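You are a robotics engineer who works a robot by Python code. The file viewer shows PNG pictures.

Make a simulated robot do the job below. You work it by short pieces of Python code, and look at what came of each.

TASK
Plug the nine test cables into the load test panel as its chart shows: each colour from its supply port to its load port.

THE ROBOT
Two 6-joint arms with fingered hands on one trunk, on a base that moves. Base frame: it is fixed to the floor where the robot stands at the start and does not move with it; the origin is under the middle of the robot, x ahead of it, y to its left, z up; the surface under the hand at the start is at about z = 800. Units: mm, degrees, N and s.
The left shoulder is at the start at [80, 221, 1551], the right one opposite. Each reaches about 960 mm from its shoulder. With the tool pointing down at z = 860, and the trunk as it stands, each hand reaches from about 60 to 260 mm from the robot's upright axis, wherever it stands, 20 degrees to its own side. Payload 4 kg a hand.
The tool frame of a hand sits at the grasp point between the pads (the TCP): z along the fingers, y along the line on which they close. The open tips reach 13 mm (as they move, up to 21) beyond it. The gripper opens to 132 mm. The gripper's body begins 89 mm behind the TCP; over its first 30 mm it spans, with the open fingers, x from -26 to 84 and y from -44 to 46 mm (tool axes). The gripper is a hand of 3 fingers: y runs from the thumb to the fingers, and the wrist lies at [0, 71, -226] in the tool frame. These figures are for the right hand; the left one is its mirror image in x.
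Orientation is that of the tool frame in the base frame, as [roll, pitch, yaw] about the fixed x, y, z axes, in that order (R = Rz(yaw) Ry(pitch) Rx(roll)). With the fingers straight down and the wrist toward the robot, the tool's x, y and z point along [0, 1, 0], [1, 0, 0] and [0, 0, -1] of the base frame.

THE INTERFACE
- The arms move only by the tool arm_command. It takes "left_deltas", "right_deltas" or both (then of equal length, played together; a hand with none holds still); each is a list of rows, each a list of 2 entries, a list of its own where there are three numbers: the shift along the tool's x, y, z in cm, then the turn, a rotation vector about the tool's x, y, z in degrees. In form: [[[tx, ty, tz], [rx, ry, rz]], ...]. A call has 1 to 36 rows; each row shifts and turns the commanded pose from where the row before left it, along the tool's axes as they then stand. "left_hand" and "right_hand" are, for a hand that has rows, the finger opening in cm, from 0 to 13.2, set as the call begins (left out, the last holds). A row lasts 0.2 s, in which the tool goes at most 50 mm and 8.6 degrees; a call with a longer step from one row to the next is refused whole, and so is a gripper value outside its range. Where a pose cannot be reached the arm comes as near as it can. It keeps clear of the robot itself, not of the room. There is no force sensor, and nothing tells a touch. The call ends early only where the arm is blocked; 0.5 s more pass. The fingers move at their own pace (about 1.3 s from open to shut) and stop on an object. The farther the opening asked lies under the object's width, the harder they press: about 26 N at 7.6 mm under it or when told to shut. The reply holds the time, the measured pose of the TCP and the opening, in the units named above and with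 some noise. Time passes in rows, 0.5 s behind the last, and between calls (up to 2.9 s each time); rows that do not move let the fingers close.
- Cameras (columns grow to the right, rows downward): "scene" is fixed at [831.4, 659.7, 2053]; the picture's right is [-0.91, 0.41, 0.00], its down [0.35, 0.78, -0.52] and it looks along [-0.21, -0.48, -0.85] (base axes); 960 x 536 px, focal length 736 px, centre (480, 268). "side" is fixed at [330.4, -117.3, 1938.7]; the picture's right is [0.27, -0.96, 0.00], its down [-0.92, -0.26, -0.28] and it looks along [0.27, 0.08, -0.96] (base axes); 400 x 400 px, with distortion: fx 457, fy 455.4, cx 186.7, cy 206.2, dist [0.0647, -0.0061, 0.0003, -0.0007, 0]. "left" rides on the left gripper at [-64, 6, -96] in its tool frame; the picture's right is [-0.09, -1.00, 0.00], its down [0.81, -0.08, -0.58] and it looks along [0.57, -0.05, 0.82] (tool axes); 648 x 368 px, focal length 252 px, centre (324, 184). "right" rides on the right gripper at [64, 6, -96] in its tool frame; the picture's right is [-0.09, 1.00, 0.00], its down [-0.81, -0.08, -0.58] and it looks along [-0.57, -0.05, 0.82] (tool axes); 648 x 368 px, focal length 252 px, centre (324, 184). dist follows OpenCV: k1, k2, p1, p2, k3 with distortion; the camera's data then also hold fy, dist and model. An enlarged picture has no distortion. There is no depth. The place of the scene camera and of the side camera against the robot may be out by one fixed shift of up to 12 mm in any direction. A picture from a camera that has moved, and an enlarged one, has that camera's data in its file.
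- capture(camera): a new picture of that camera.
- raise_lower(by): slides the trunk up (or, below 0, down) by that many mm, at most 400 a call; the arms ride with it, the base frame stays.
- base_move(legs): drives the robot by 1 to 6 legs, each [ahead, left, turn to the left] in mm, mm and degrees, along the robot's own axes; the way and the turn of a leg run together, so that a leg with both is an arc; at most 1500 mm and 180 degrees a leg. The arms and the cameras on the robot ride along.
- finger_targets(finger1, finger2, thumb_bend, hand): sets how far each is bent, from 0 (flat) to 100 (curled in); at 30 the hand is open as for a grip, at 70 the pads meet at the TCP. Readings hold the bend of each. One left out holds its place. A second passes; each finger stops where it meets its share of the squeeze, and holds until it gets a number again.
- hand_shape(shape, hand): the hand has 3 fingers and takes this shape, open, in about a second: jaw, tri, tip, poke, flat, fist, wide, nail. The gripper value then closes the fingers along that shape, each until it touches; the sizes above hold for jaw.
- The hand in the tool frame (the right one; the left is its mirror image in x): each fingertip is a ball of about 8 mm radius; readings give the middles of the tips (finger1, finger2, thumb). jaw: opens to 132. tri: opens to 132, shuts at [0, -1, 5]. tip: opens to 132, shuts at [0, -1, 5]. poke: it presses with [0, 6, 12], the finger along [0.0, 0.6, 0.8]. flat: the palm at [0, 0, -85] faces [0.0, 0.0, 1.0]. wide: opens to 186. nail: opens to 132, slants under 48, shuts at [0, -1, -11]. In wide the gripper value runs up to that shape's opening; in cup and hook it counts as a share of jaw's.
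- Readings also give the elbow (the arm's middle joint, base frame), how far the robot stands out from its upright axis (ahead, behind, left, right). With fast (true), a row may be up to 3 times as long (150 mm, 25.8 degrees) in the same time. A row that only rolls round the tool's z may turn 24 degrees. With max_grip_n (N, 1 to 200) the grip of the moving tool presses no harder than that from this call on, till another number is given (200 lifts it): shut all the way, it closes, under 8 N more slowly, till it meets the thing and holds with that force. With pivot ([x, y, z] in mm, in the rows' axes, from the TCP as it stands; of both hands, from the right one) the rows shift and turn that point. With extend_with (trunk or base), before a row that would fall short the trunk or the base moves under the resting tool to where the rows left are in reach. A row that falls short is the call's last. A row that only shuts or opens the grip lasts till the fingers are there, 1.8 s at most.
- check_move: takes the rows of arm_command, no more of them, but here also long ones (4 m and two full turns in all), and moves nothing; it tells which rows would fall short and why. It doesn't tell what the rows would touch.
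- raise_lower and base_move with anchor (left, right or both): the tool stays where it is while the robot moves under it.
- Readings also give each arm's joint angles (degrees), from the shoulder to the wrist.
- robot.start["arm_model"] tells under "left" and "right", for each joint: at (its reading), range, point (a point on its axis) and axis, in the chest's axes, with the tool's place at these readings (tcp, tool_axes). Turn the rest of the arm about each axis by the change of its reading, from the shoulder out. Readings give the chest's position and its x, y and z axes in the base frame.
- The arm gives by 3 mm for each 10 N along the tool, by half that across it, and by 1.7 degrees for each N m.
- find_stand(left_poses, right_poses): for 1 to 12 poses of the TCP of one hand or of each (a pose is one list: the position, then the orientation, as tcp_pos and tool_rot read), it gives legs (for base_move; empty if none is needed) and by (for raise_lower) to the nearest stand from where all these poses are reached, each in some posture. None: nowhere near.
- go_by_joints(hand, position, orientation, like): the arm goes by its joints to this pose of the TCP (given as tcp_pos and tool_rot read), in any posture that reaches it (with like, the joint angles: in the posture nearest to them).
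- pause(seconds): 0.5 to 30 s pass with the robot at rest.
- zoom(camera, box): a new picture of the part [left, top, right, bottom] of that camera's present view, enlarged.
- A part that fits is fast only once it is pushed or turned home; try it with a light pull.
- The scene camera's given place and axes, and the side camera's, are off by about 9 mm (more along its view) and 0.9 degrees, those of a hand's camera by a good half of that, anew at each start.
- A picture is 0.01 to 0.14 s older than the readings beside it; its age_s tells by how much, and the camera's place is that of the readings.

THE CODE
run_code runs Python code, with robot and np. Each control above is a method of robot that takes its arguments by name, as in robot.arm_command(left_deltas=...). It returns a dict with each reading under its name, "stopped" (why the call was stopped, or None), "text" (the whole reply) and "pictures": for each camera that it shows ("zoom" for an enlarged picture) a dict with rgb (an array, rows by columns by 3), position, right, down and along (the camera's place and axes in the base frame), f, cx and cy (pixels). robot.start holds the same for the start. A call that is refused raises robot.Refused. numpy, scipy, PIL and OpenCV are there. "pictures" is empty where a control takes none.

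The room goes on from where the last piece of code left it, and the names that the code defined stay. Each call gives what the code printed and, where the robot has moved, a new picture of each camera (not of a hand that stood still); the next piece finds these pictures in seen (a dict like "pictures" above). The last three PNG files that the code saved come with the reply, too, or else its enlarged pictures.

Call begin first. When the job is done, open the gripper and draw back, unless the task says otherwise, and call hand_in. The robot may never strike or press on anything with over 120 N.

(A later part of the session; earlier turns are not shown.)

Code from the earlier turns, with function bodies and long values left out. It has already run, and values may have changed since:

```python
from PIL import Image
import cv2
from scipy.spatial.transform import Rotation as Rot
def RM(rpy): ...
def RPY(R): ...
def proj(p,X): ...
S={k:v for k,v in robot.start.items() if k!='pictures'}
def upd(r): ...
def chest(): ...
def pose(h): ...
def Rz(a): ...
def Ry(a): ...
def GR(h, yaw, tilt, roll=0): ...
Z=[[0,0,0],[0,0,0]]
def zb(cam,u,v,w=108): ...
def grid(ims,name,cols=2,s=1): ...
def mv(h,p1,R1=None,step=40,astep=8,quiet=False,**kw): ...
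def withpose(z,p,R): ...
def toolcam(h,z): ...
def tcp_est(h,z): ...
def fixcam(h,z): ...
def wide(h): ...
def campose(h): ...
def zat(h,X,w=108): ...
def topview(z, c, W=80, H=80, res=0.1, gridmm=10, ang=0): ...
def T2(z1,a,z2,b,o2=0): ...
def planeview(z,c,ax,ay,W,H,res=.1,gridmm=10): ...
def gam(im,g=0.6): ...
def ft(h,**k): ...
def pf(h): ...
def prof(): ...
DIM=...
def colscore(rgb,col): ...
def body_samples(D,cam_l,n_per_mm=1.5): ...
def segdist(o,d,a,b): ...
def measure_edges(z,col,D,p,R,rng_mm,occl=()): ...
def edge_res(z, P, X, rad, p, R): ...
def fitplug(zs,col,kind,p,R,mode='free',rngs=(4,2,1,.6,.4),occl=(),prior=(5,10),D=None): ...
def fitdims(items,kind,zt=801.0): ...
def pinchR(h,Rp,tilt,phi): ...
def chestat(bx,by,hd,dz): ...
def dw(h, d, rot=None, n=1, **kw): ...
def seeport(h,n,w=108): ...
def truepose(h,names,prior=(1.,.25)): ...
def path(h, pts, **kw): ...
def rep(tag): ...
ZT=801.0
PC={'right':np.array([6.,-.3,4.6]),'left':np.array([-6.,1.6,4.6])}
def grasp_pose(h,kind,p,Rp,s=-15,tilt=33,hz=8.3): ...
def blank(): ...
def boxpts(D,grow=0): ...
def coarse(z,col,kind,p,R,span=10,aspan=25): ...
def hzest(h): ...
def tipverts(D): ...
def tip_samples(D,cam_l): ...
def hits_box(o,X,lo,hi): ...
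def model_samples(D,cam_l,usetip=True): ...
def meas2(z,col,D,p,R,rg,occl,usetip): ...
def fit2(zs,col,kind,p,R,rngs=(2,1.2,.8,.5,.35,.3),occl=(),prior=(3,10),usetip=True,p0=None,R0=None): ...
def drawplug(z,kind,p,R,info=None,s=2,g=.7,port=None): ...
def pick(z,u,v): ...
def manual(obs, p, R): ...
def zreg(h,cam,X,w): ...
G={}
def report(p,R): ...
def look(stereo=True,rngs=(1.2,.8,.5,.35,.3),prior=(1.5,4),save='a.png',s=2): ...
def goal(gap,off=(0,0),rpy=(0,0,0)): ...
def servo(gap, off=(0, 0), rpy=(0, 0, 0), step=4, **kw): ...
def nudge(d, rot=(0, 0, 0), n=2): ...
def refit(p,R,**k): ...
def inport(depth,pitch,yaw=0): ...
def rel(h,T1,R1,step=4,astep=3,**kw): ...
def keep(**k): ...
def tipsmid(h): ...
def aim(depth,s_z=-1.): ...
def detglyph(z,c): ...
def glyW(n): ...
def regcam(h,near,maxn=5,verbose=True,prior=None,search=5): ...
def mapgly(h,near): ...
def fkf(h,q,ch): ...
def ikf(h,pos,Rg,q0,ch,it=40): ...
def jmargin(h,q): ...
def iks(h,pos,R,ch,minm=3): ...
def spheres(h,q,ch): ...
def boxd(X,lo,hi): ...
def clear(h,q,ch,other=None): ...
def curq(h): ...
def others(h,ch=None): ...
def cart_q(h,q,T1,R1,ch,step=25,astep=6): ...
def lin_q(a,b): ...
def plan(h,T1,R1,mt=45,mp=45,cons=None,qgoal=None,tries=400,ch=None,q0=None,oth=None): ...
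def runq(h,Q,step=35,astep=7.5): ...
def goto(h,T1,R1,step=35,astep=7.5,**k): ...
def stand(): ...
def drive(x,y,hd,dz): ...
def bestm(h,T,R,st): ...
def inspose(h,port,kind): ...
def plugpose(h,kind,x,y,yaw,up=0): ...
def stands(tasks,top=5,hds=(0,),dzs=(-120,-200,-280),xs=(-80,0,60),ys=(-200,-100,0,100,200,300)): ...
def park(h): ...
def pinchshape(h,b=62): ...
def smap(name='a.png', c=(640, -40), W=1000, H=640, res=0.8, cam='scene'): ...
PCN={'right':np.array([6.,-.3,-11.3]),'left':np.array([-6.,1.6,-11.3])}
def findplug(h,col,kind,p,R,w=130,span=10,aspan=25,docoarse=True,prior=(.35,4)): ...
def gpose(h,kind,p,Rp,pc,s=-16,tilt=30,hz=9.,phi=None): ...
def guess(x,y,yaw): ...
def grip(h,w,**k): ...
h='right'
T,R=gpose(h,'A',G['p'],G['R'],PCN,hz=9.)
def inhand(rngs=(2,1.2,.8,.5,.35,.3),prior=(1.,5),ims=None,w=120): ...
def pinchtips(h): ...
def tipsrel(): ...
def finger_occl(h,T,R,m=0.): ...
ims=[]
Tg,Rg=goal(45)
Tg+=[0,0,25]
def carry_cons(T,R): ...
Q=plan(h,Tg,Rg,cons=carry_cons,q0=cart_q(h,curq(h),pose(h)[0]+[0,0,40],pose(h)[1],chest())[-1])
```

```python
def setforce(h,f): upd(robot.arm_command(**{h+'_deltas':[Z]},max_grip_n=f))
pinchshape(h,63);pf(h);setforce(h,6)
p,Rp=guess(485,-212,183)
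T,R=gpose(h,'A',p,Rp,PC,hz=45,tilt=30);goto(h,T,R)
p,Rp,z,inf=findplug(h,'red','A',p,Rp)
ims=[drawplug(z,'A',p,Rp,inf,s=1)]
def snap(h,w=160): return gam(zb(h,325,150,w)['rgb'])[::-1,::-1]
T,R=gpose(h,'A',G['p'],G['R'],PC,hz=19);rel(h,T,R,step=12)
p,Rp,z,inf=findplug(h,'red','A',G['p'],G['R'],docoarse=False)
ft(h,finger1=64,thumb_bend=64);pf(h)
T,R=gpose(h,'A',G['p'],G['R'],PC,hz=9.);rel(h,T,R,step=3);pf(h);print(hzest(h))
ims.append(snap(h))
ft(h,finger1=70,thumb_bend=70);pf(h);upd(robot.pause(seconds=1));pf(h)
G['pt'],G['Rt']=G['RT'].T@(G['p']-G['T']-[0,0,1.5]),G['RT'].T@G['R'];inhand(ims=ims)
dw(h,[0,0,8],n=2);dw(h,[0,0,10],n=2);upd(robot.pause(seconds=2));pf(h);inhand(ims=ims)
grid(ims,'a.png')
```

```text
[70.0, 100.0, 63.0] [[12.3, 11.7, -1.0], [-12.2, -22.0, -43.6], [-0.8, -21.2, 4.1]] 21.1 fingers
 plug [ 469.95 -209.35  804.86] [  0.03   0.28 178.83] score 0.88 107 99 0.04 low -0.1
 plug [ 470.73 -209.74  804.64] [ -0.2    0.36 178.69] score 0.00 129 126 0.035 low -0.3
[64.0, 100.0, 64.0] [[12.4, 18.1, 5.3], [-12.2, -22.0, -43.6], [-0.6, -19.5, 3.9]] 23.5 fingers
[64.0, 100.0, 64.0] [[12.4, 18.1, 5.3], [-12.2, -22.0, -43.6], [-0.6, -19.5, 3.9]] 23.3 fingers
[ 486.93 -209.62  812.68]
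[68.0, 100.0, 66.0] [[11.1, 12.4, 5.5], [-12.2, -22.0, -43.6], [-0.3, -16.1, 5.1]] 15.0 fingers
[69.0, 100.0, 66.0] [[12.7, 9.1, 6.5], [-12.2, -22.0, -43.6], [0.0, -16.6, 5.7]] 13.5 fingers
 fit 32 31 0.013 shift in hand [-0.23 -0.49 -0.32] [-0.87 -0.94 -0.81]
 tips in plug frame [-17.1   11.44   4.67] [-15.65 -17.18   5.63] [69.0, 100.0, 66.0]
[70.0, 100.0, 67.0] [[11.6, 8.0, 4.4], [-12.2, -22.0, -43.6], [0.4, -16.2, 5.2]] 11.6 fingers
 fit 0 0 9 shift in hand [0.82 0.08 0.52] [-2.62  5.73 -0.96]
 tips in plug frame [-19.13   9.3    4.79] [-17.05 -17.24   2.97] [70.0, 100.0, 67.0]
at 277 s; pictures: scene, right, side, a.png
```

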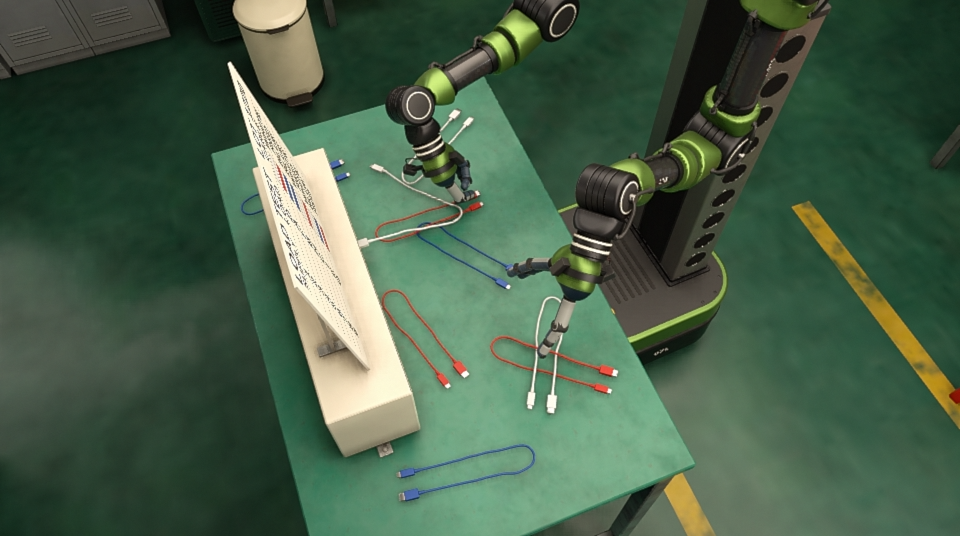

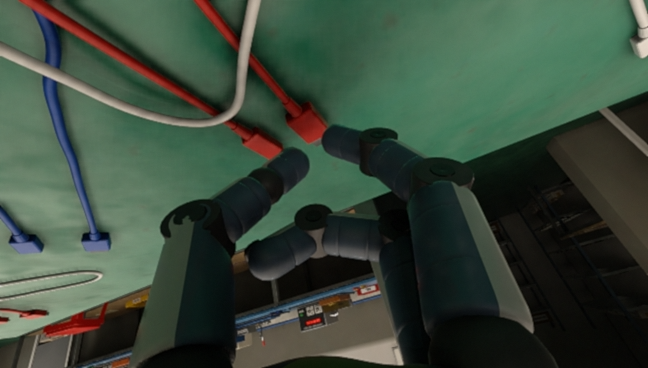

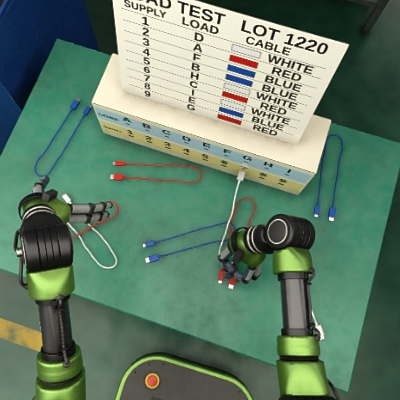

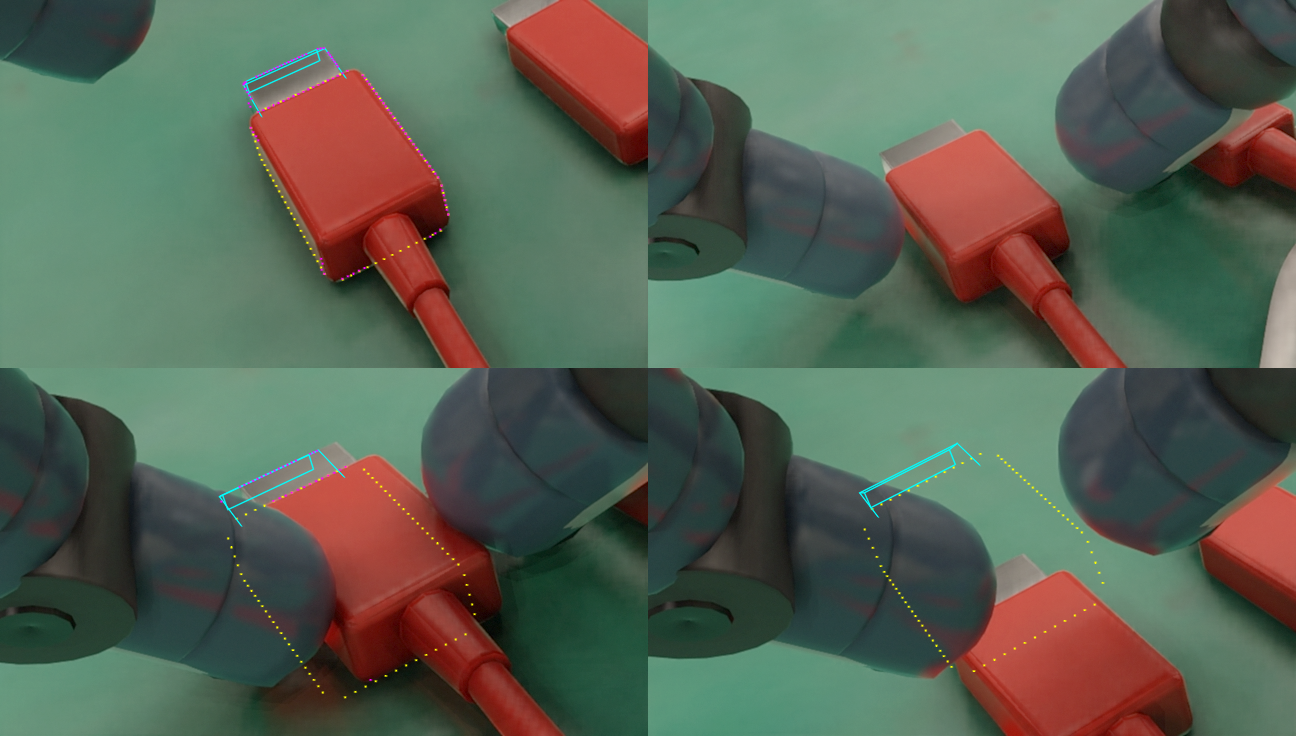

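```python
src8=r'''
def snap(h,w=160,v=160): return gam(zb(h,325,v,w)['rgb'])[::-1,::-1]
OPEN={'A':20,'C':16}
def nailshape(h,w):
    if S[h+'_shape']!='nail':
        upd(robot.hand_shape(shape='nail',hand=h))
    grip(h,w,max_grip_n=200)
def hover(h,col,kind,x,y,yaw,tilt=30,span=12,aspan=25,**k):
    p,Rp=guess(x,y,yaw);T,R=gpose(h,kind,p,Rp,PCN,hz=55,tilt=tilt)
    if S[h+'_shape']!='nail':
        goto(h,T+[0,0,50],R,**k);nailshape(h,OPEN[kind]+4)
    goto(h,T,R,**k);grip(h,OPEN[kind],max_grip_n=200)
    p,Rp,z,inf=findplug(h,col,kind,p,Rp,span=span,aspan=aspan);G['tilt']=tilt
    return drawplug(z,kind,p,Rp,inf,s=1)
def pickup(s=-16,hz=8.8,f=5,ims=None,curl=True,lift=14):
    h,kind,col=G['h'],G['kind'],G['col'];ims=[] if ims is None else ims
    T,R=gpose(h,kind,G['p'],G['R'],PCN,s=s,hz=19,tilt=G['tilt']);rel(h,T,R,step=12,astep=5)
    findplug(h,col,kind,G['p'],G['R'],docoarse=False);ims.append(drawplug(G['z'],kind,G['p'],G['R'],G['inf'],s=1))
    if G['inf']['inl']<40: print('poor fit, stop');return ims
    T,R=gpose(h,kind,G['p'],G['R'],PCN,s=s,hz=hz,tilt=G['tilt']);rel(h,T,R,step=3)
    print(' hz %.1f'%((hzest(h)+pose(h)[1]@(PCN[h]-PC[h]))[2]-ZT));ims.append(snap(h))
    grip(h,0,max_grip_n=f)
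    dw(h,[0,0,8],n=2);dw(h,[0,0,lift-6],n=2)
    pt,Rt=G['RT'].T@(G['p']-G['T']-[0,0,1.5]),G['RT'].T@G['R']
    a,b=pinchtips(h);m=Rt.T@((a+b)/2-pt);G['pt'],G['Rt']=pt+Rt@[0,m[1],0],Rt
    inhand(ims=ims)
    if curl:
        ft(h,finger2=100);upd(robot.pause(seconds=1));inhand(ims=ims,rngs=(1.2,.8,.5,.35,.3))
    return ims
'''
open('pick2.py','w').write(src8);exec(src8)
ims=[hover('right','red','A',483,-207,180)]
ims=pickup()
upd(robot.pause(seconds=8));inhand(ims=ims,rngs=(1.2,.8,.5,.35,.3))
grid(ims,'a.png')
```

```text
plug [ 470.92 -205.5   805.19] [   0.41    0.19 -179.25] score 0.94 136 132 0.04 low 0.2
 plug [ 471.18 -204.62  804.85] [  -0.1     0.08 -179.31] score 0.00 123 123 0.027 low -0.1
 hz 10.1
 fit 71 59 0.046 shift in hand [ 0.47 -0.77  0.98] [-1.12 -3.49 -0.68]
 tips in plug frame [-16.3   14.11   5.73] [-15.96 -13.16   6.16] [72.0, 75.0, 54.0]
 fit 69 60 0.025 shift in hand [ 0.21 -0.04 -0.11] [-0.33 -0.83  0.16]
 tips in plug frame [-16.38  14.16   6.16] [-16.12 -13.11   6.43] [72.0, 81.0, 54.0]
 fit 69 60 0.028 shift in hand [ 0.2  -0.06 -0.12] [0.06 0.   0.02]
 tips in plug frame [-16.57  14.24   6.26] [-16.32 -13.04   6.56] [72.0, 81.0, 54.0]
at 300 s; pictures: scene, right, side, a.png
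```

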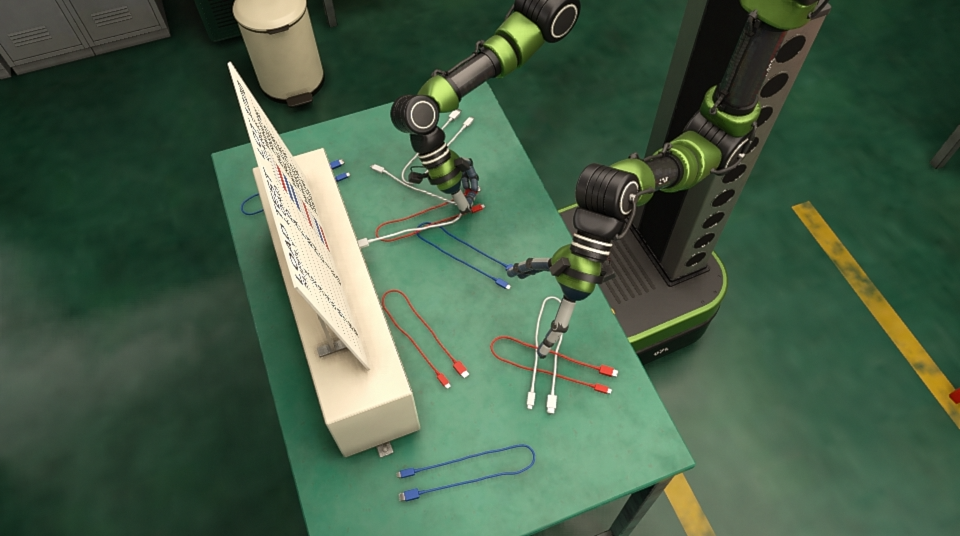

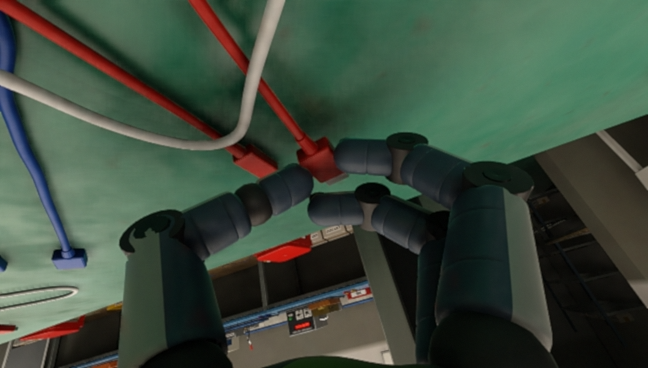

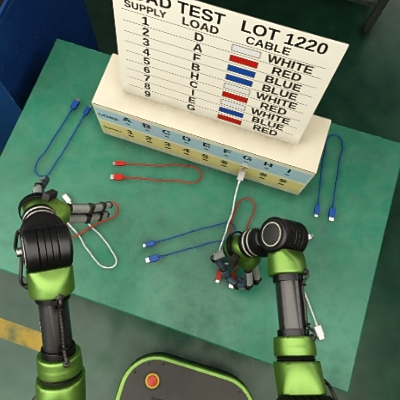

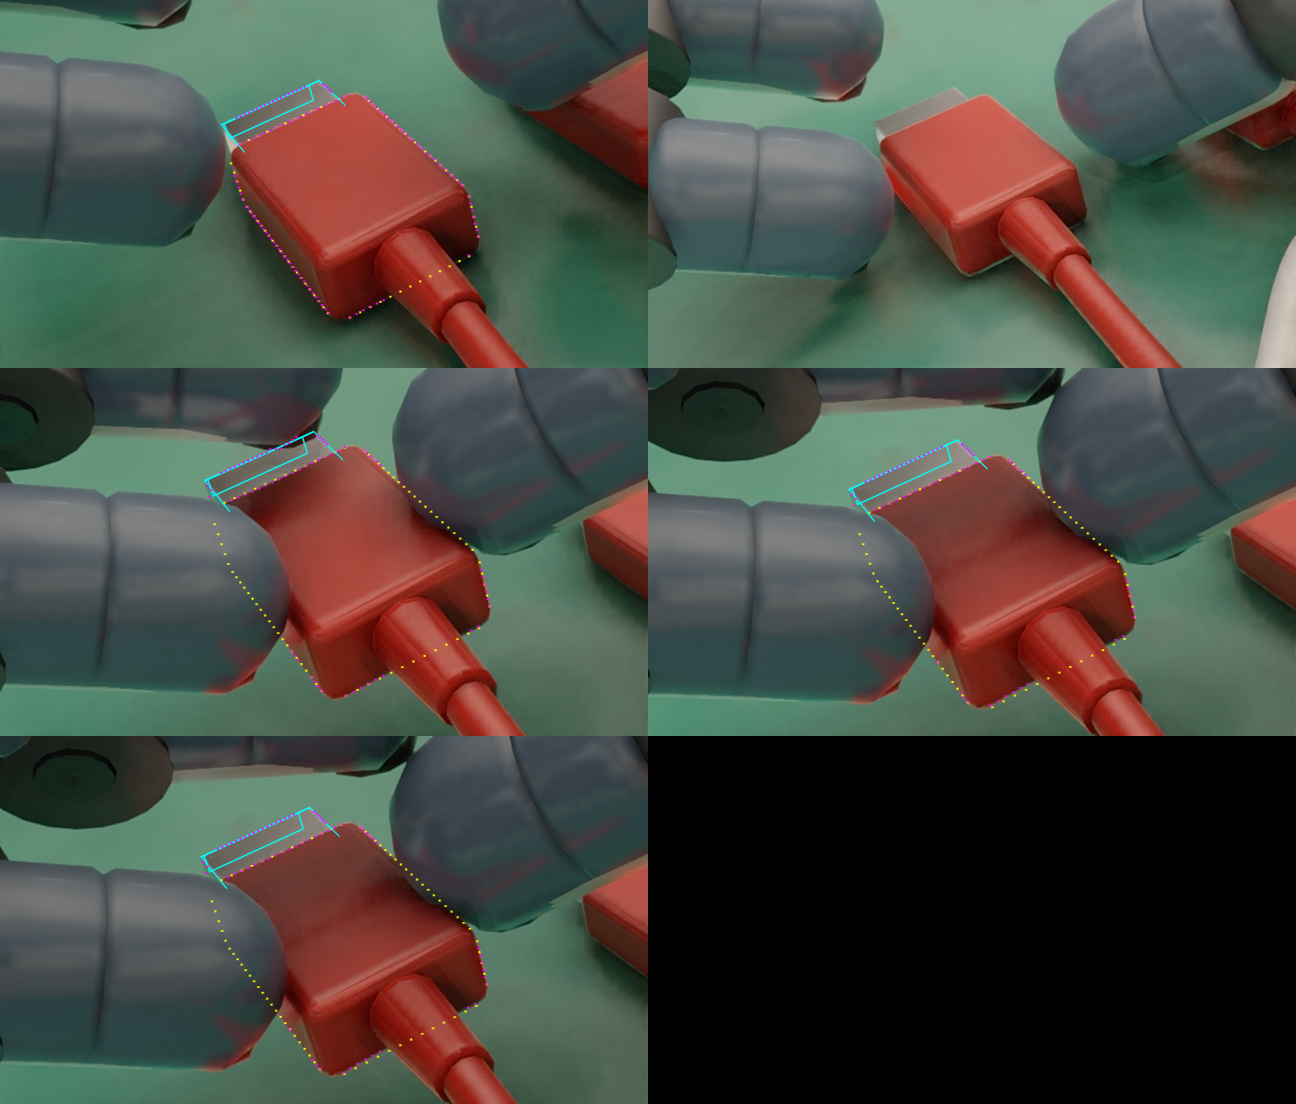

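```python
ims=[];pf(h)
for k in range(3):
    ft(h,finger2=100);pf(h);inhand(ims=ims,rngs=(1.2,.8,.5,.35,.3))
    if S[h+'_bend'][1]>95: break
grid(ims,'a.png')
```

```text
[72.0, 81.0, 54.0] [[11.7, 11.9, -10.4], [-12.2, 0.3, -17.7], [0.6, -13.0, -11.3]] 14.2 fingers
[72.0, 84.0, 54.0] [[11.7, 11.9, -10.4], [-12.2, -4.9, -22.5], [-0.1, -14.7, -12.3]] 14.3 fingers
 fit 81 74 0.038 shift in hand [-0.03  0.01 -0.01] [0.54 0.07 0.08]
 tips in plug frame [-16.53  14.31   6.12] [-16.76 -14.82   7.54] [72.0, 84.0, 54.0]
[72.0, 88.0, 54.0] [[11.7, 11.9, -10.4], [-11.8, -9.7, -28.6], [-0.1, -14.7, -12.3]] 14.2 fingers
 fit 79 72 0.037 shift in hand [-0.03  0.01  0.04] [ 0.11  0.08 -0.03]
 tips in plug frame [-16.52  14.31   6.03] [-16.73 -14.82   7.5 ] [72.0, 88.0, 54.0]
[72.0, 93.0, 54.0] [[11.7, 11.9, -10.4], [-11.9, -15.4, -34.1], [-0.1, -14.7, -12.3]] 14.2 fingers
 fit 80 74 0.038 shift in hand [-0.02  0.01  0.02] [-0.13  0.06 -0.03]
 tips in plug frame [-16.51  14.28   6.03] [-16.71 -14.85   7.43] [72.0, 93.0, 54.0]
at 302 s; pictures: scene, side, a.png
```

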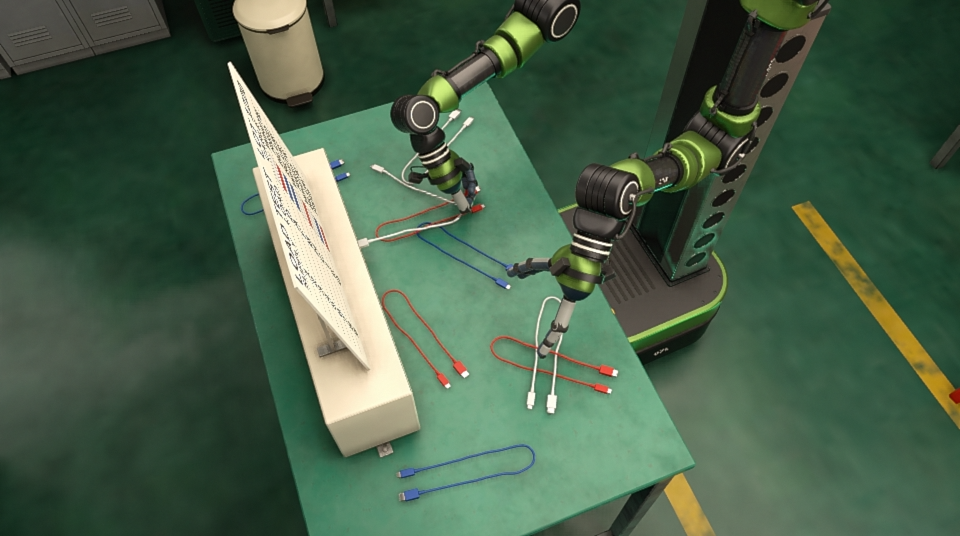

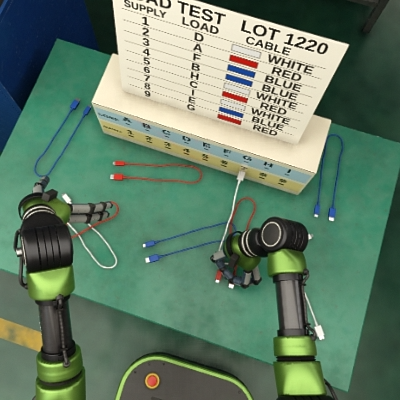

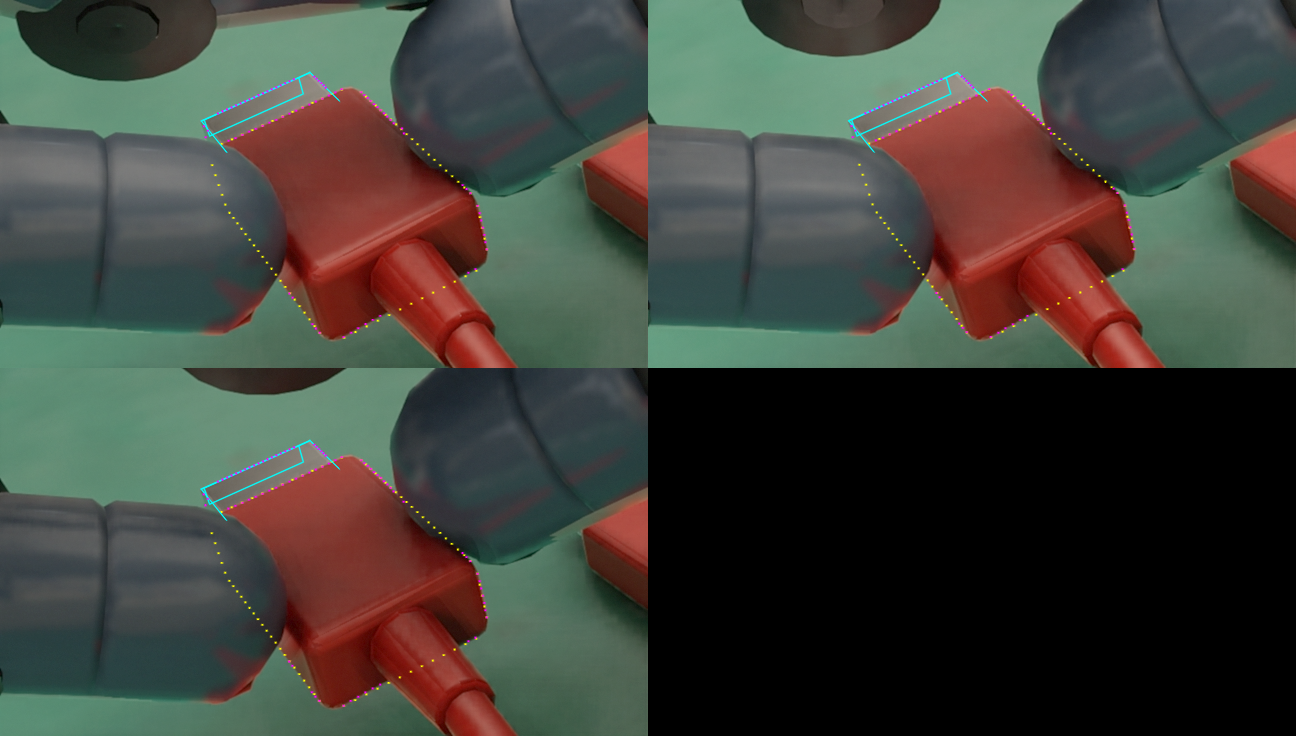

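```python
src9=r'''
def curl(h):
    for k in range(8):
        if S[h+'_bend'][1]>96: break
        ft(h,finger2=100)
def pos_q(h,q0,q1,ch,pt,bump=0,dq5=0):
    # wrist joints go linearly, the first three keep the point pt (tool frame) on a line
    def X(q): T,R,P,A=fkf(h,q,ch);return T+R@pt,P,A
    a,b=X(q0)[0],X(q1)[0];n=int(max(2,np.abs(q1-q0).max()/4,np.linalg.norm(b-a)/15));Q=[q0];q=q0.copy()
    for i in range(1,n+1):
        t=i/n;q=q.copy();q[4:]=(q0+(q1-q0)*t)[4:];q[5]+=dq5*np.sin(np.pi*t);g=a+(b-a)*t+np.array([0,0,bump*min(1,1.6*np.sin(np.pi*t))])
        for k in range(12):
            x,P,A=X(q);e=g-x
            if np.linalg.norm(e)<.1:break
            J=np.cross(A[:3],x-P[:3]).T;d=np.degrees(J.T@np.linalg.solve(J@J.T+100*np.eye(3),e));q[[0,1,3]]+=d*min(1,10/np.abs(d).max())
        else: return None
        Q.append(q)
    return Q
def carryplan(h,T1,R1,pt,mt=25,mp=25,ch=None,q0=None,bumps=(0,25,50,80)):
    ch=ch or chest();q0=curq(h) if q0 is None else q0;oth=others(h,ch);T1=np.array(T1,float)
    goals=sorted(iks(h,T1,R1,ch,1.5),key=lambda q:np.abs(q-q0).max())
    if not goals: print('no IK');return None
    c0=clear(h,q0,ch,oth);c1=clear(h,goals[0],ch,oth);j0=min(1.5,jmargin(h,q0))-.01
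    lim=[min(m,c0[i]-2,c1[i]-2) for i,m in enumerate((mt,mp,25))]
    def good(Q): return Q is not None and all(jmargin(h,q)>j0 and all(np.array(clear(h,q,ch,oth)[:3])>lim) for q in Q)
    Q=cart_q(h,q0,T1,R1,ch)
    if bumps[0]==0 and good(Q): return Q
    for g in goals:
        for b in bumps:
            for d5 in(0,-10,10,-20):
                Q=pos_q(h,q0,g,ch,pt,b,d5)
                if good(Q): return Q
    print('no carry path',np.array(c0[:3]),np.array(c1[:3]));return None
def carry(T1,R1,step=22,astep=6,**k):
    h=G['h'];Q=carryplan(h,T1,R1,G['pt'],**k)
    if Q is None: raise RuntimeError('no plan')
    if not runq(h,Q,step,astep): raise RuntimeError('move fell short')
    T,R=pose(h)
    if np.linalg.norm(T-T1)>2.5 or np.degrees(Rot.from_matrix(R.T@R1).magnitude())>.7: mv(h,T1,R1,quiet=True)
def atplug(x,y,z,yaw,pitch=0):
    R=Rz(yaw)@Ry(pitch)@G['Rt'].T;return np.array([x,y,z])-R@G['pt'],R
'''
open('plan2.py','w').write(src9);exec(src9)
src8=src8.replace("ft(h,finger2=100);upd(robot.pause(seconds=1));","globals()['curl'](h);");open('pick2.py','w').write(src8);exec(src8)
curl(h);pf(h);dw(h,[0,0,35],n=3)
Tg,Rg=atplug(560,-290,880,-3)
Q=carryplan(h,Tg,Rg,G['pt'])
if Q:
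    for q in Q[::5]:
        c=clear(h,q,chest(),others(h));print(q,c[3]+c[4]@G['pt'],RPY(c[4]@G['Rt']),np.array(c[:3]))
```

```text
[72.0, 98.0, 54.0] [[11.7, 11.9, -10.4], [-11.4, -19.6, -40.8], [-0.1, -14.7, -12.3]] 14.2 fingers
[-17.5  20.    0.   73.7  38.  -92.  141.5] [ 467.21 -203.03  856.76] [  -1.1    -3.69 -179.65] [ 37.28 135.07 239.98]
[-22.51  14.59   0.    85.99  29.7  -94.03 121.22] [ 477.52 -212.69  859.35] [   5.79   13.87 -156.91] [ 41.36 159.69 219.69]
[-26.58  10.28   0.    92.92  21.4  -96.06 100.93] [ 487.82 -222.42  861.95] [  18.21   21.18 -131.61] [ 42.02 185.83 219.41]
[-29.31   6.76   0.    96.81  13.11 -98.09  80.65] [ 498.15 -232.05  864.53] [  29.81   19.34 -106.83] [ 41.04 210.18 215.19]
[ -30.54    4.08    0.     98.9     4.81 -100.11   60.37] [ 508.45 -241.69  867.1 ] [ 36.04  12.   -85.47] [ 40.1  202.16 213.88]
[ -30.43    2.45    0.     99.85   -3.49 -102.14   40.08] [ 518.76 -251.34  869.68] [ 36.15   3.11 -67.04] [ 40.38 196.39 219.1 ]
[ -29.39    2.1     0.     99.92  -11.79 -104.17   19.8 ] [ 529.06 -261.01  872.26] [ 31.04  -4.32 -49.88] [ 42.56 191.86 220.84]
[ -27.93    3.2     0.     99.01  -20.09 -106.2    -0.48] [ 539.37 -270.69  874.85] [ 22.04  -8.18 -33.09] [ 46.82 187.47 231.89]
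[ -26.52    5.93    0.     96.66  -28.39 -108.23  -20.76] [ 549.68 -280.36  877.45] [ 10.99  -7.01 -17.04] [ 53.05 183.1  242.41]
[ -25.47   10.58    0.     91.89  -36.68 -110.26  -41.05] [ 559.97 -290.03  880.08] [ 0.01 -0.01 -3.  ] [ 60.95 176.19 239.86]
at 304 s; pictures: scene, right, side
```

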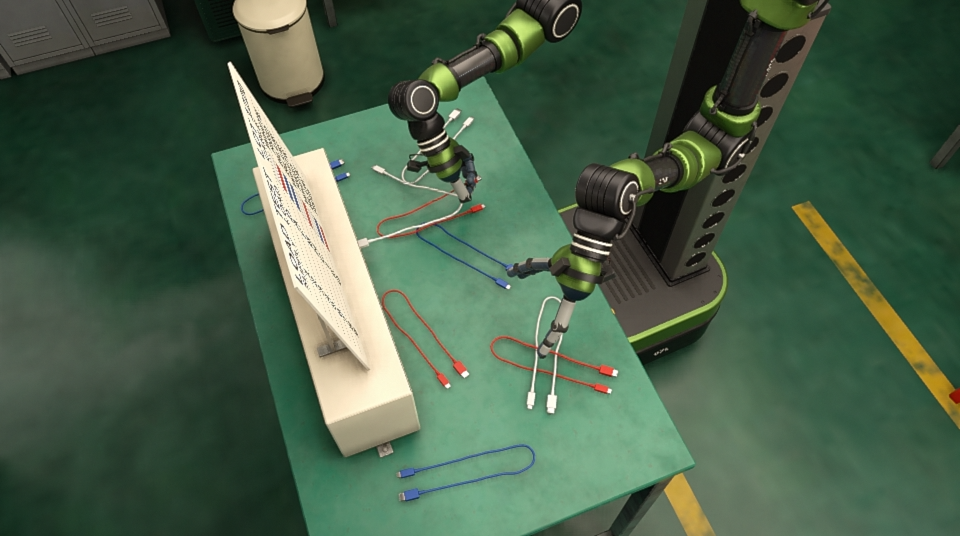

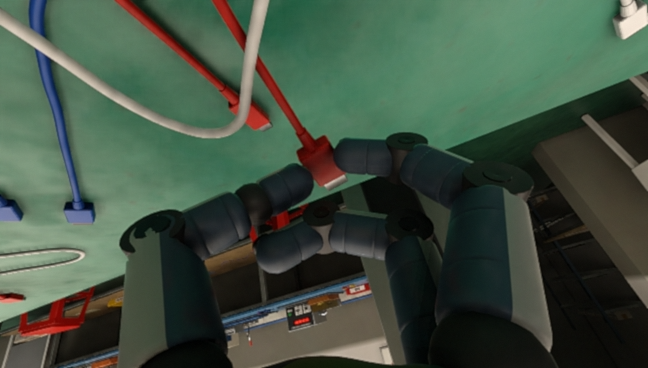

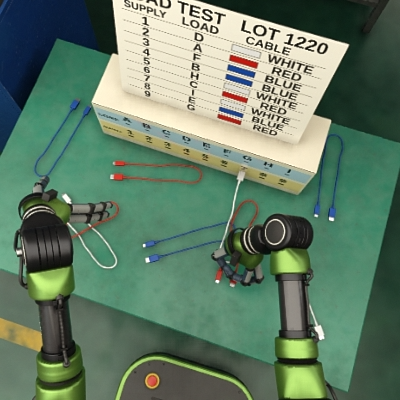

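```python
src10=r'''
def occmask(z,oc,k):
    m=np.zeros((z['rgb'].shape[0]//k,z['rgb'].shape[1]//k),np.uint8)
    for a,b,r in oc:
        for t in np.linspace(0,1,6):
            X=a+(b-a)*t;u=proj(z,X)/k;cv2.circle(m,(int(u[0]),int(u[1])),int(r*z['f']/((X-z['position'])@z['along'])/k),1,-1)
    return m>0
def search_inhand(z,T,RT,pitch=40):
    h,D=G['h'],DIM[G['kind']];k=4
    m=(colscore(cv2.GaussianBlur(z['rgb'],(0,0),1.5),G['col'])>0).astype(np.float32);m=cv2.resize(m,None,fx=1/k,fy=1/k,interpolation=cv2.INTER_AREA)*2-1
    m[occmask(z,finger_occl(h,T,RT),k)]=0
    a,b=pinchtips(h);c=(a+b)/2;c0=G['Rt'].T@(c-G['pt']);c0[1]=0;B=boxpts(D);Rl=np.array([[x,y,zz] for x in(-24,-34) for y in(-2.3,2.3) for zz in(-2.3,2.3)])
    piv=np.array([c0[0],0,min(c0[2],D['H']/2-1)])
    def pose_(x):
        Rt=G['Rt']@RM([x[0],x[1],x[2]]);return c+G['Rt']@(piv-c0)+G['Rt']@[0,x[4],x[5]]-Rt@(piv-[x[3],0,0]),Rt
    def score(x):
        pt,Rt=pose_(x);t=np.zeros(m.shape,np.uint8)
        for P in(B,Rl): cv2.fillConvexPoly(t,cv2.convexHull(np.round((proj(z,(P@Rt.T+pt)@RT.T+T)/k-.5)*16).astype(np.int32)),1,8,4)
        return m[t>0].sum()/1000-.0004*(x[0]**2+x[2]**2)-.02*(x[3]**2+x[4]**2+x[5]**2)
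    cands=[np.array([0,p,y,0,0,0.]) for p in np.arange(-pitch,pitch+1,4) for y in(-8,0,8)];x=max(cands,key=score);s=score(x)
    for st in(1,.5,.25):
        imp=True
        while imp:
            imp=False
            for i in range(6):
                for sg in(-1,1):
                    y=x.copy();y[i]+=sg*st*(4 if i<3 else 1);sy=score(y)
                    if sy>s+1e-6:x,s,imp=y,sy,True
    return pose_(x)
def inhand(rngs=(1.2,.8,.5,.35,.3),prior=(1.,5),ims=None,w=140,search=True):
    h=G['h'];T,RT=pose(h);z=zat(h,T+RT@(G['pt']+G['Rt']@[-10,0,0]),w);T,RT=z['T'];best=None
    for pt,Rt in [(G['pt'],G['Rt'])]+([search_inhand(z,T,RT)] if search else []):
        p,R,inf=fit2([z],G['col'],G['kind'],T+RT@pt,RT@Rt,rngs=rngs,occl=finger_occl(h,T,RT),prior=prior)
        if best is None or inf['inl']>best[2]['inl']: best=(p,R,inf)
    p,R,inf=best;pt,Rt=RT.T@(p-T),RT.T@R
    print(' fit',inf['n'],inf['inl'],inf['rms'],'shift in hand',G['Rt'].T@(pt-G['pt']),Rot.from_matrix(G['Rt'].T@Rt).as_rotvec(degrees=True),'hand tilt %.0f'%np.degrees(np.arcsin(Rt[2,0])))
    G.update(pt=pt,Rt=Rt,p=p,R=R,T=T,RT=RT,inf=inf);tipsrel()
    if ims is not None: ims.append(drawplug(z,G['kind'],p,R,inf,s=1))
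'''
open('inhand.py','w').write(src10);exec(src10)
ims=[];inhand(ims=ims)
runq(h,Q,22,6)
inhand(ims=ims);grid(ims,'a.png')
```

```text
fit 85 75 0.033 shift in hand [ 1.17 -1.2   1.21] [-7.6  -8.51 -3.34] hand tilt 17
 tips in plug frame [-17.47  13.51   9.36] [-15.44 -13.53   6.81] [72.0, 98.0, 54.0]
 fit 0 0 9 shift in hand [-0. -0. -0.] [0. 0. 0.] hand tilt 17
 tips in plug frame [-18.89  11.85  10.01] [-14.83 -13.5    7.11] [74.0, 100.0, 55.0]
at 312 s; pictures: scene, right, side, a.png
```

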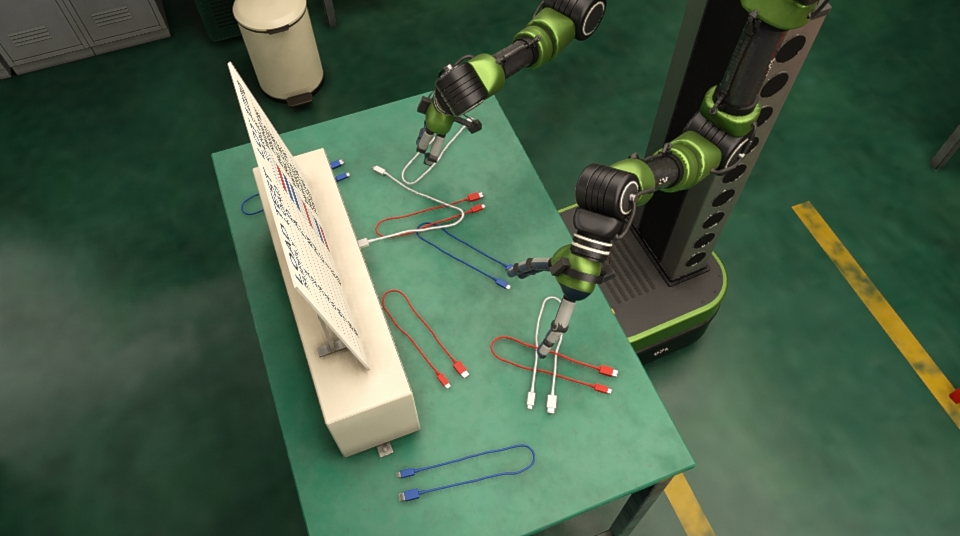

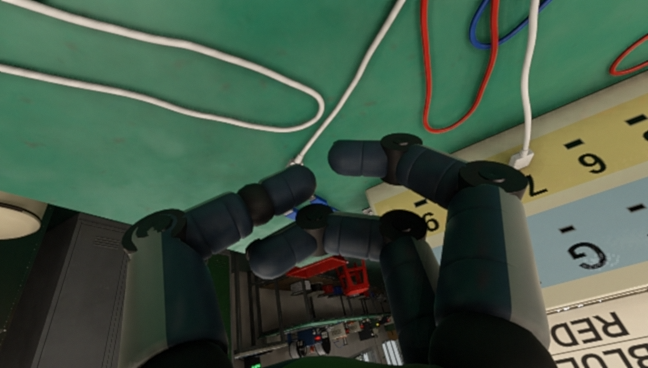

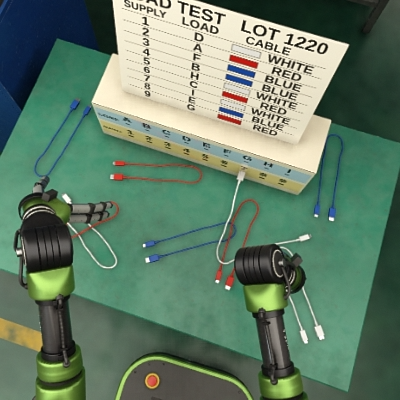

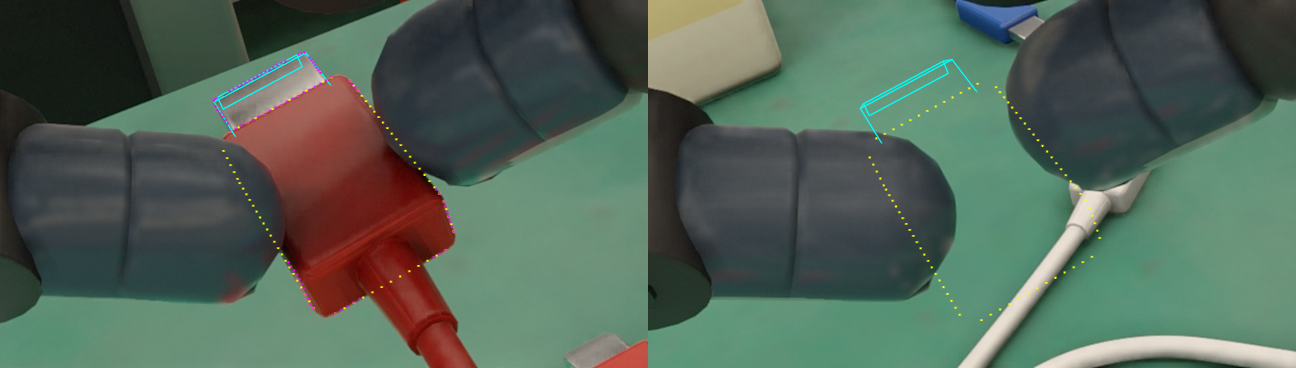

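```python
src11=r'''
PC3={'right':np.array([0.,-.3,-11.3]),'left':np.array([0.,1.6,-11.3])}
OPEN3={'A':24,'C':20}
def g3pose(h,p,Rp,s,hz,tilt=0,flip=False):
    yaw=np.degrees(np.arctan2(Rp[1,0],Rp[0,0]));R=GR(h,yaw+(180 if flip else 0),tilt);c=p+Rp@[s,0,0];c[2]=ZT+hz
    return c-R@PC3[h],R
def hover3(h,col,kind,x,y,yaw,flip=False,tilt=0,span=12,aspan=25,**k):
    p,Rp=guess(x,y,yaw);T,R=g3pose(h,p,Rp,-14,50,tilt,flip)
    if S[h+'_shape']!='nail':
        goto(h,T+[0,0,50],R,**k);nailshape(h,OPEN3[kind]+6)
    goto(h,T,R,**k);grip(h,OPEN3[kind],max_grip_n=200)
    p,Rp,z,inf=findplug(h,col,kind,p,Rp,span=span,aspan=aspan);G.update(tilt=tilt,flip=flip)
    return drawplug(z,kind,p,Rp,inf,s=1)
def pickup3(s=-15.5,hz=8.3,f=6,ims=None,lift=14):
    h,kind,col=G['h'],G['kind'],G['col'];ims=[] if ims is None else ims
    T,R=g3pose(h,G['p'],G['R'],s,20,G['tilt'],G['flip']);rel(h,T,R,step=12,astep=5)
    findplug(h,col,kind,G['p'],G['R'],docoarse=False,w=150);ims.append(drawplug(G['z'],kind,G['p'],G['R'],G['inf'],s=1))
    if G['inf']['inl']<40: print('poor fit, stop');return ims
    T,R=g3pose(h,G['p'],G['R'],s,hz,G['tilt'],G['flip']);rel(h,T,R,step=3)
    print(' hz %.1f'%((hzest(h)+pose(h)[1]@(PC3[h]-PC[h]))[2]-ZT));ims.append(snap(h,180,175))
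    grip(h,0,max_grip_n=f);pf(h)
    dw(h,[0,0,8],n=2);dw(h,[0,0,lift-6],n=2);pf(h)
    G['pt'],G['Rt']=G['RT'].T@(G['p']-G['T']-[0,0,1.2]),G['RT'].T@G['R']
    inhand(ims=ims,w=160)
    return ims
def pinchtips(h):
    o=np.array([0,1.9 if h=='left' else 0,0]);t=np.array(S[h+'_fingertips']);return ((t[0]+t[1])/2 if S[h+'_shape']=='nail' else t[0])+o,t[2]+o
def finger_occl(h,T,R,m=0.):
    f,f2,th=np.array(S[h+'_fingertips'])+[0,1.9 if h=='left' else 0,0];nail=th[2]<-5
    df,dt=([0,28,-10],[0,-22,-22]) if nail else ([0,20,-24],[0,-19,-26])
    out=[(T+R@f,T+R@(f+df),8.3+m),(T+R@th,T+R@(th+dt),8.8+m)]
    if f2[2]>-16: out.append((T+R@f2,T+R@(f2+df),8.3+m))
    return out
def tipsrel():
    h=G['h'];print(' tips in plug frame',*[G['Rt'].T@(np.array(t)+[0,1.9 if h=='left' else 0,0]-G['pt']) for t in S[h+'_fingertips'] if t[2]>-18],S[h+'_bend'])
'''
open('pick3.py','w').write(src11);exec(src11)
setforce(h,200)
im=hover3('right','red','A',478,-203,178,span=16)
Image.fromarray(im).save('a.png');print(S['right_joint angles'])
```

```text
plug [ 465.41 -198.71  805.01] [ -0.37   0.71 175.27] score 0.95 142 124 0.046 low 0.0
[-20.3, 6.3, 0.0, 92.6, 36.7, -83.1, 112.8]
at 323 s; pictures: scene, right, side, a.png
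```

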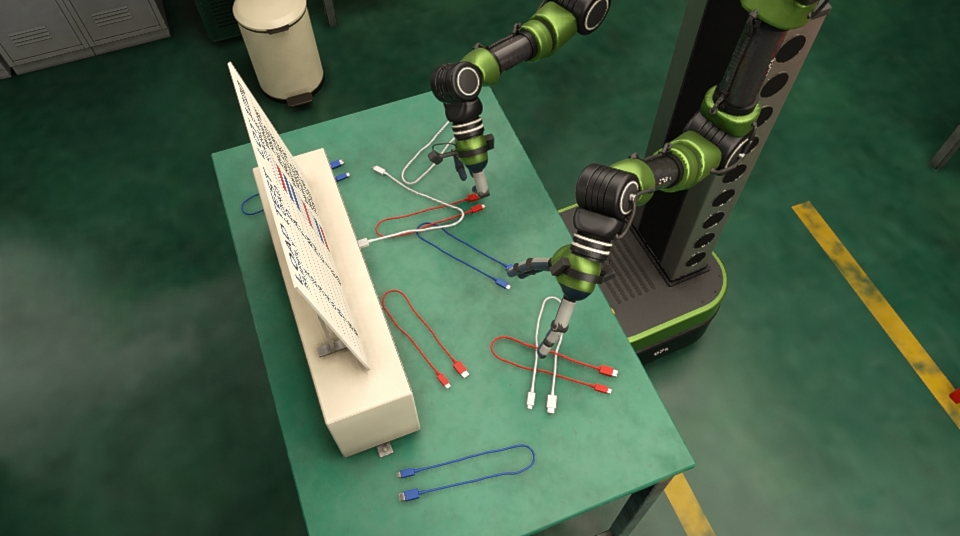

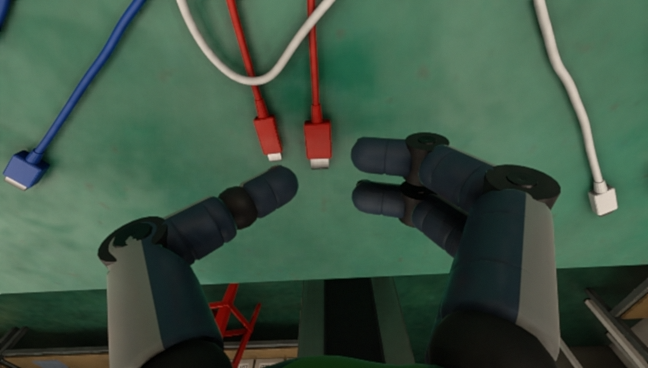

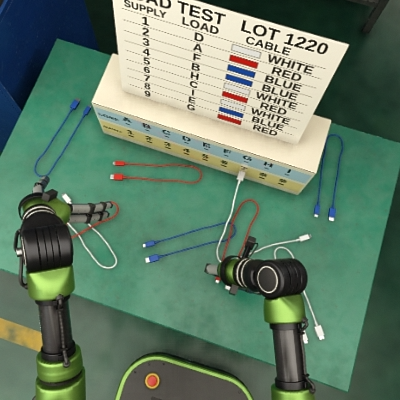

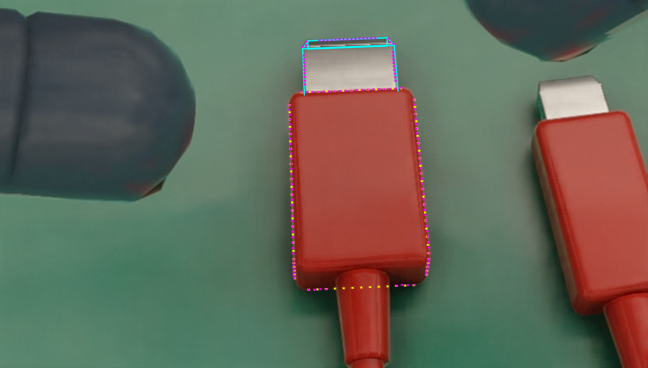

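```python
src11=src11.replace("def g3pose(h,p,Rp,s,hz,tilt=0,flip=False):","def g3pose(h,p,Rp,s,hz,tilt=0,flip=False,lat=0):").replace("c=p+Rp@[s,0,0];c[2]=ZT+hz\n    return c-R@PC3[h],R","c=p+Rp@[s,0,0];c[2]=ZT+hz\n    return c-R@PC3[h]+R@[0,lat,0],R").replace("lift=14):","lift=14,lat=0):").replace("G['tilt'],G['flip']);","G['tilt'],G['flip'],lat);")
open('pick3.py','w').write(src11);exec(src11)
grip(h,20.5);pf(h)
ims=pickup3(lat=1.5,s=-15)
upd(robot.pause(seconds=3));inhand(ims=ims,w=160)
grid(ims,'a.png')
```

```text
[70.0, 70.0, 49.0] [[11.9, 17.9, -10.7], [-12.0, 18.2, -11.2], [-0.4, -18.3, -12.7]] 20.5 nail
 plug [ 466.24 -198.94  804.87] [ -0.5    0.16 175.3 ] score 0.00 140 116 0.049 low -0.1
 hz 9.3
[72.0, 72.0, 53.0] [[10.8, 13.8, -11.0], [-12.5, 14.1, -11.0], [0.0, -14.3, -11.8]] 12.0 nail
[72.0, 72.0, 53.0] [[10.8, 13.8, -11.0], [-12.5, 14.1, -11.0], [0.0, -14.3, -11.8]] 11.8 nail
 fit 97 91 0.036 shift in hand [ 0.05  0.83 -0.55] [-0.71 -0.8  -0.58] hand tilt -1
 tips in plug frame [-25.92  14.38   6.48] [-2.63 14.92  6.23] [-14.84 -13.62   6.57] [72.0, 72.0, 53.0]
 fit 98 90 0.04 shift in hand [ 0.01 -0.17 -0.43] [3.08 0.29 0.34] hand tilt -0
 tips in plug frame [-25.88  15.05   5.99] [-2.58 15.44  5.83] [-14.66 -13.27   7.74] [72.0, 72.0, 53.0]
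at 333 s; pictures: scene, right, side, a.png
```

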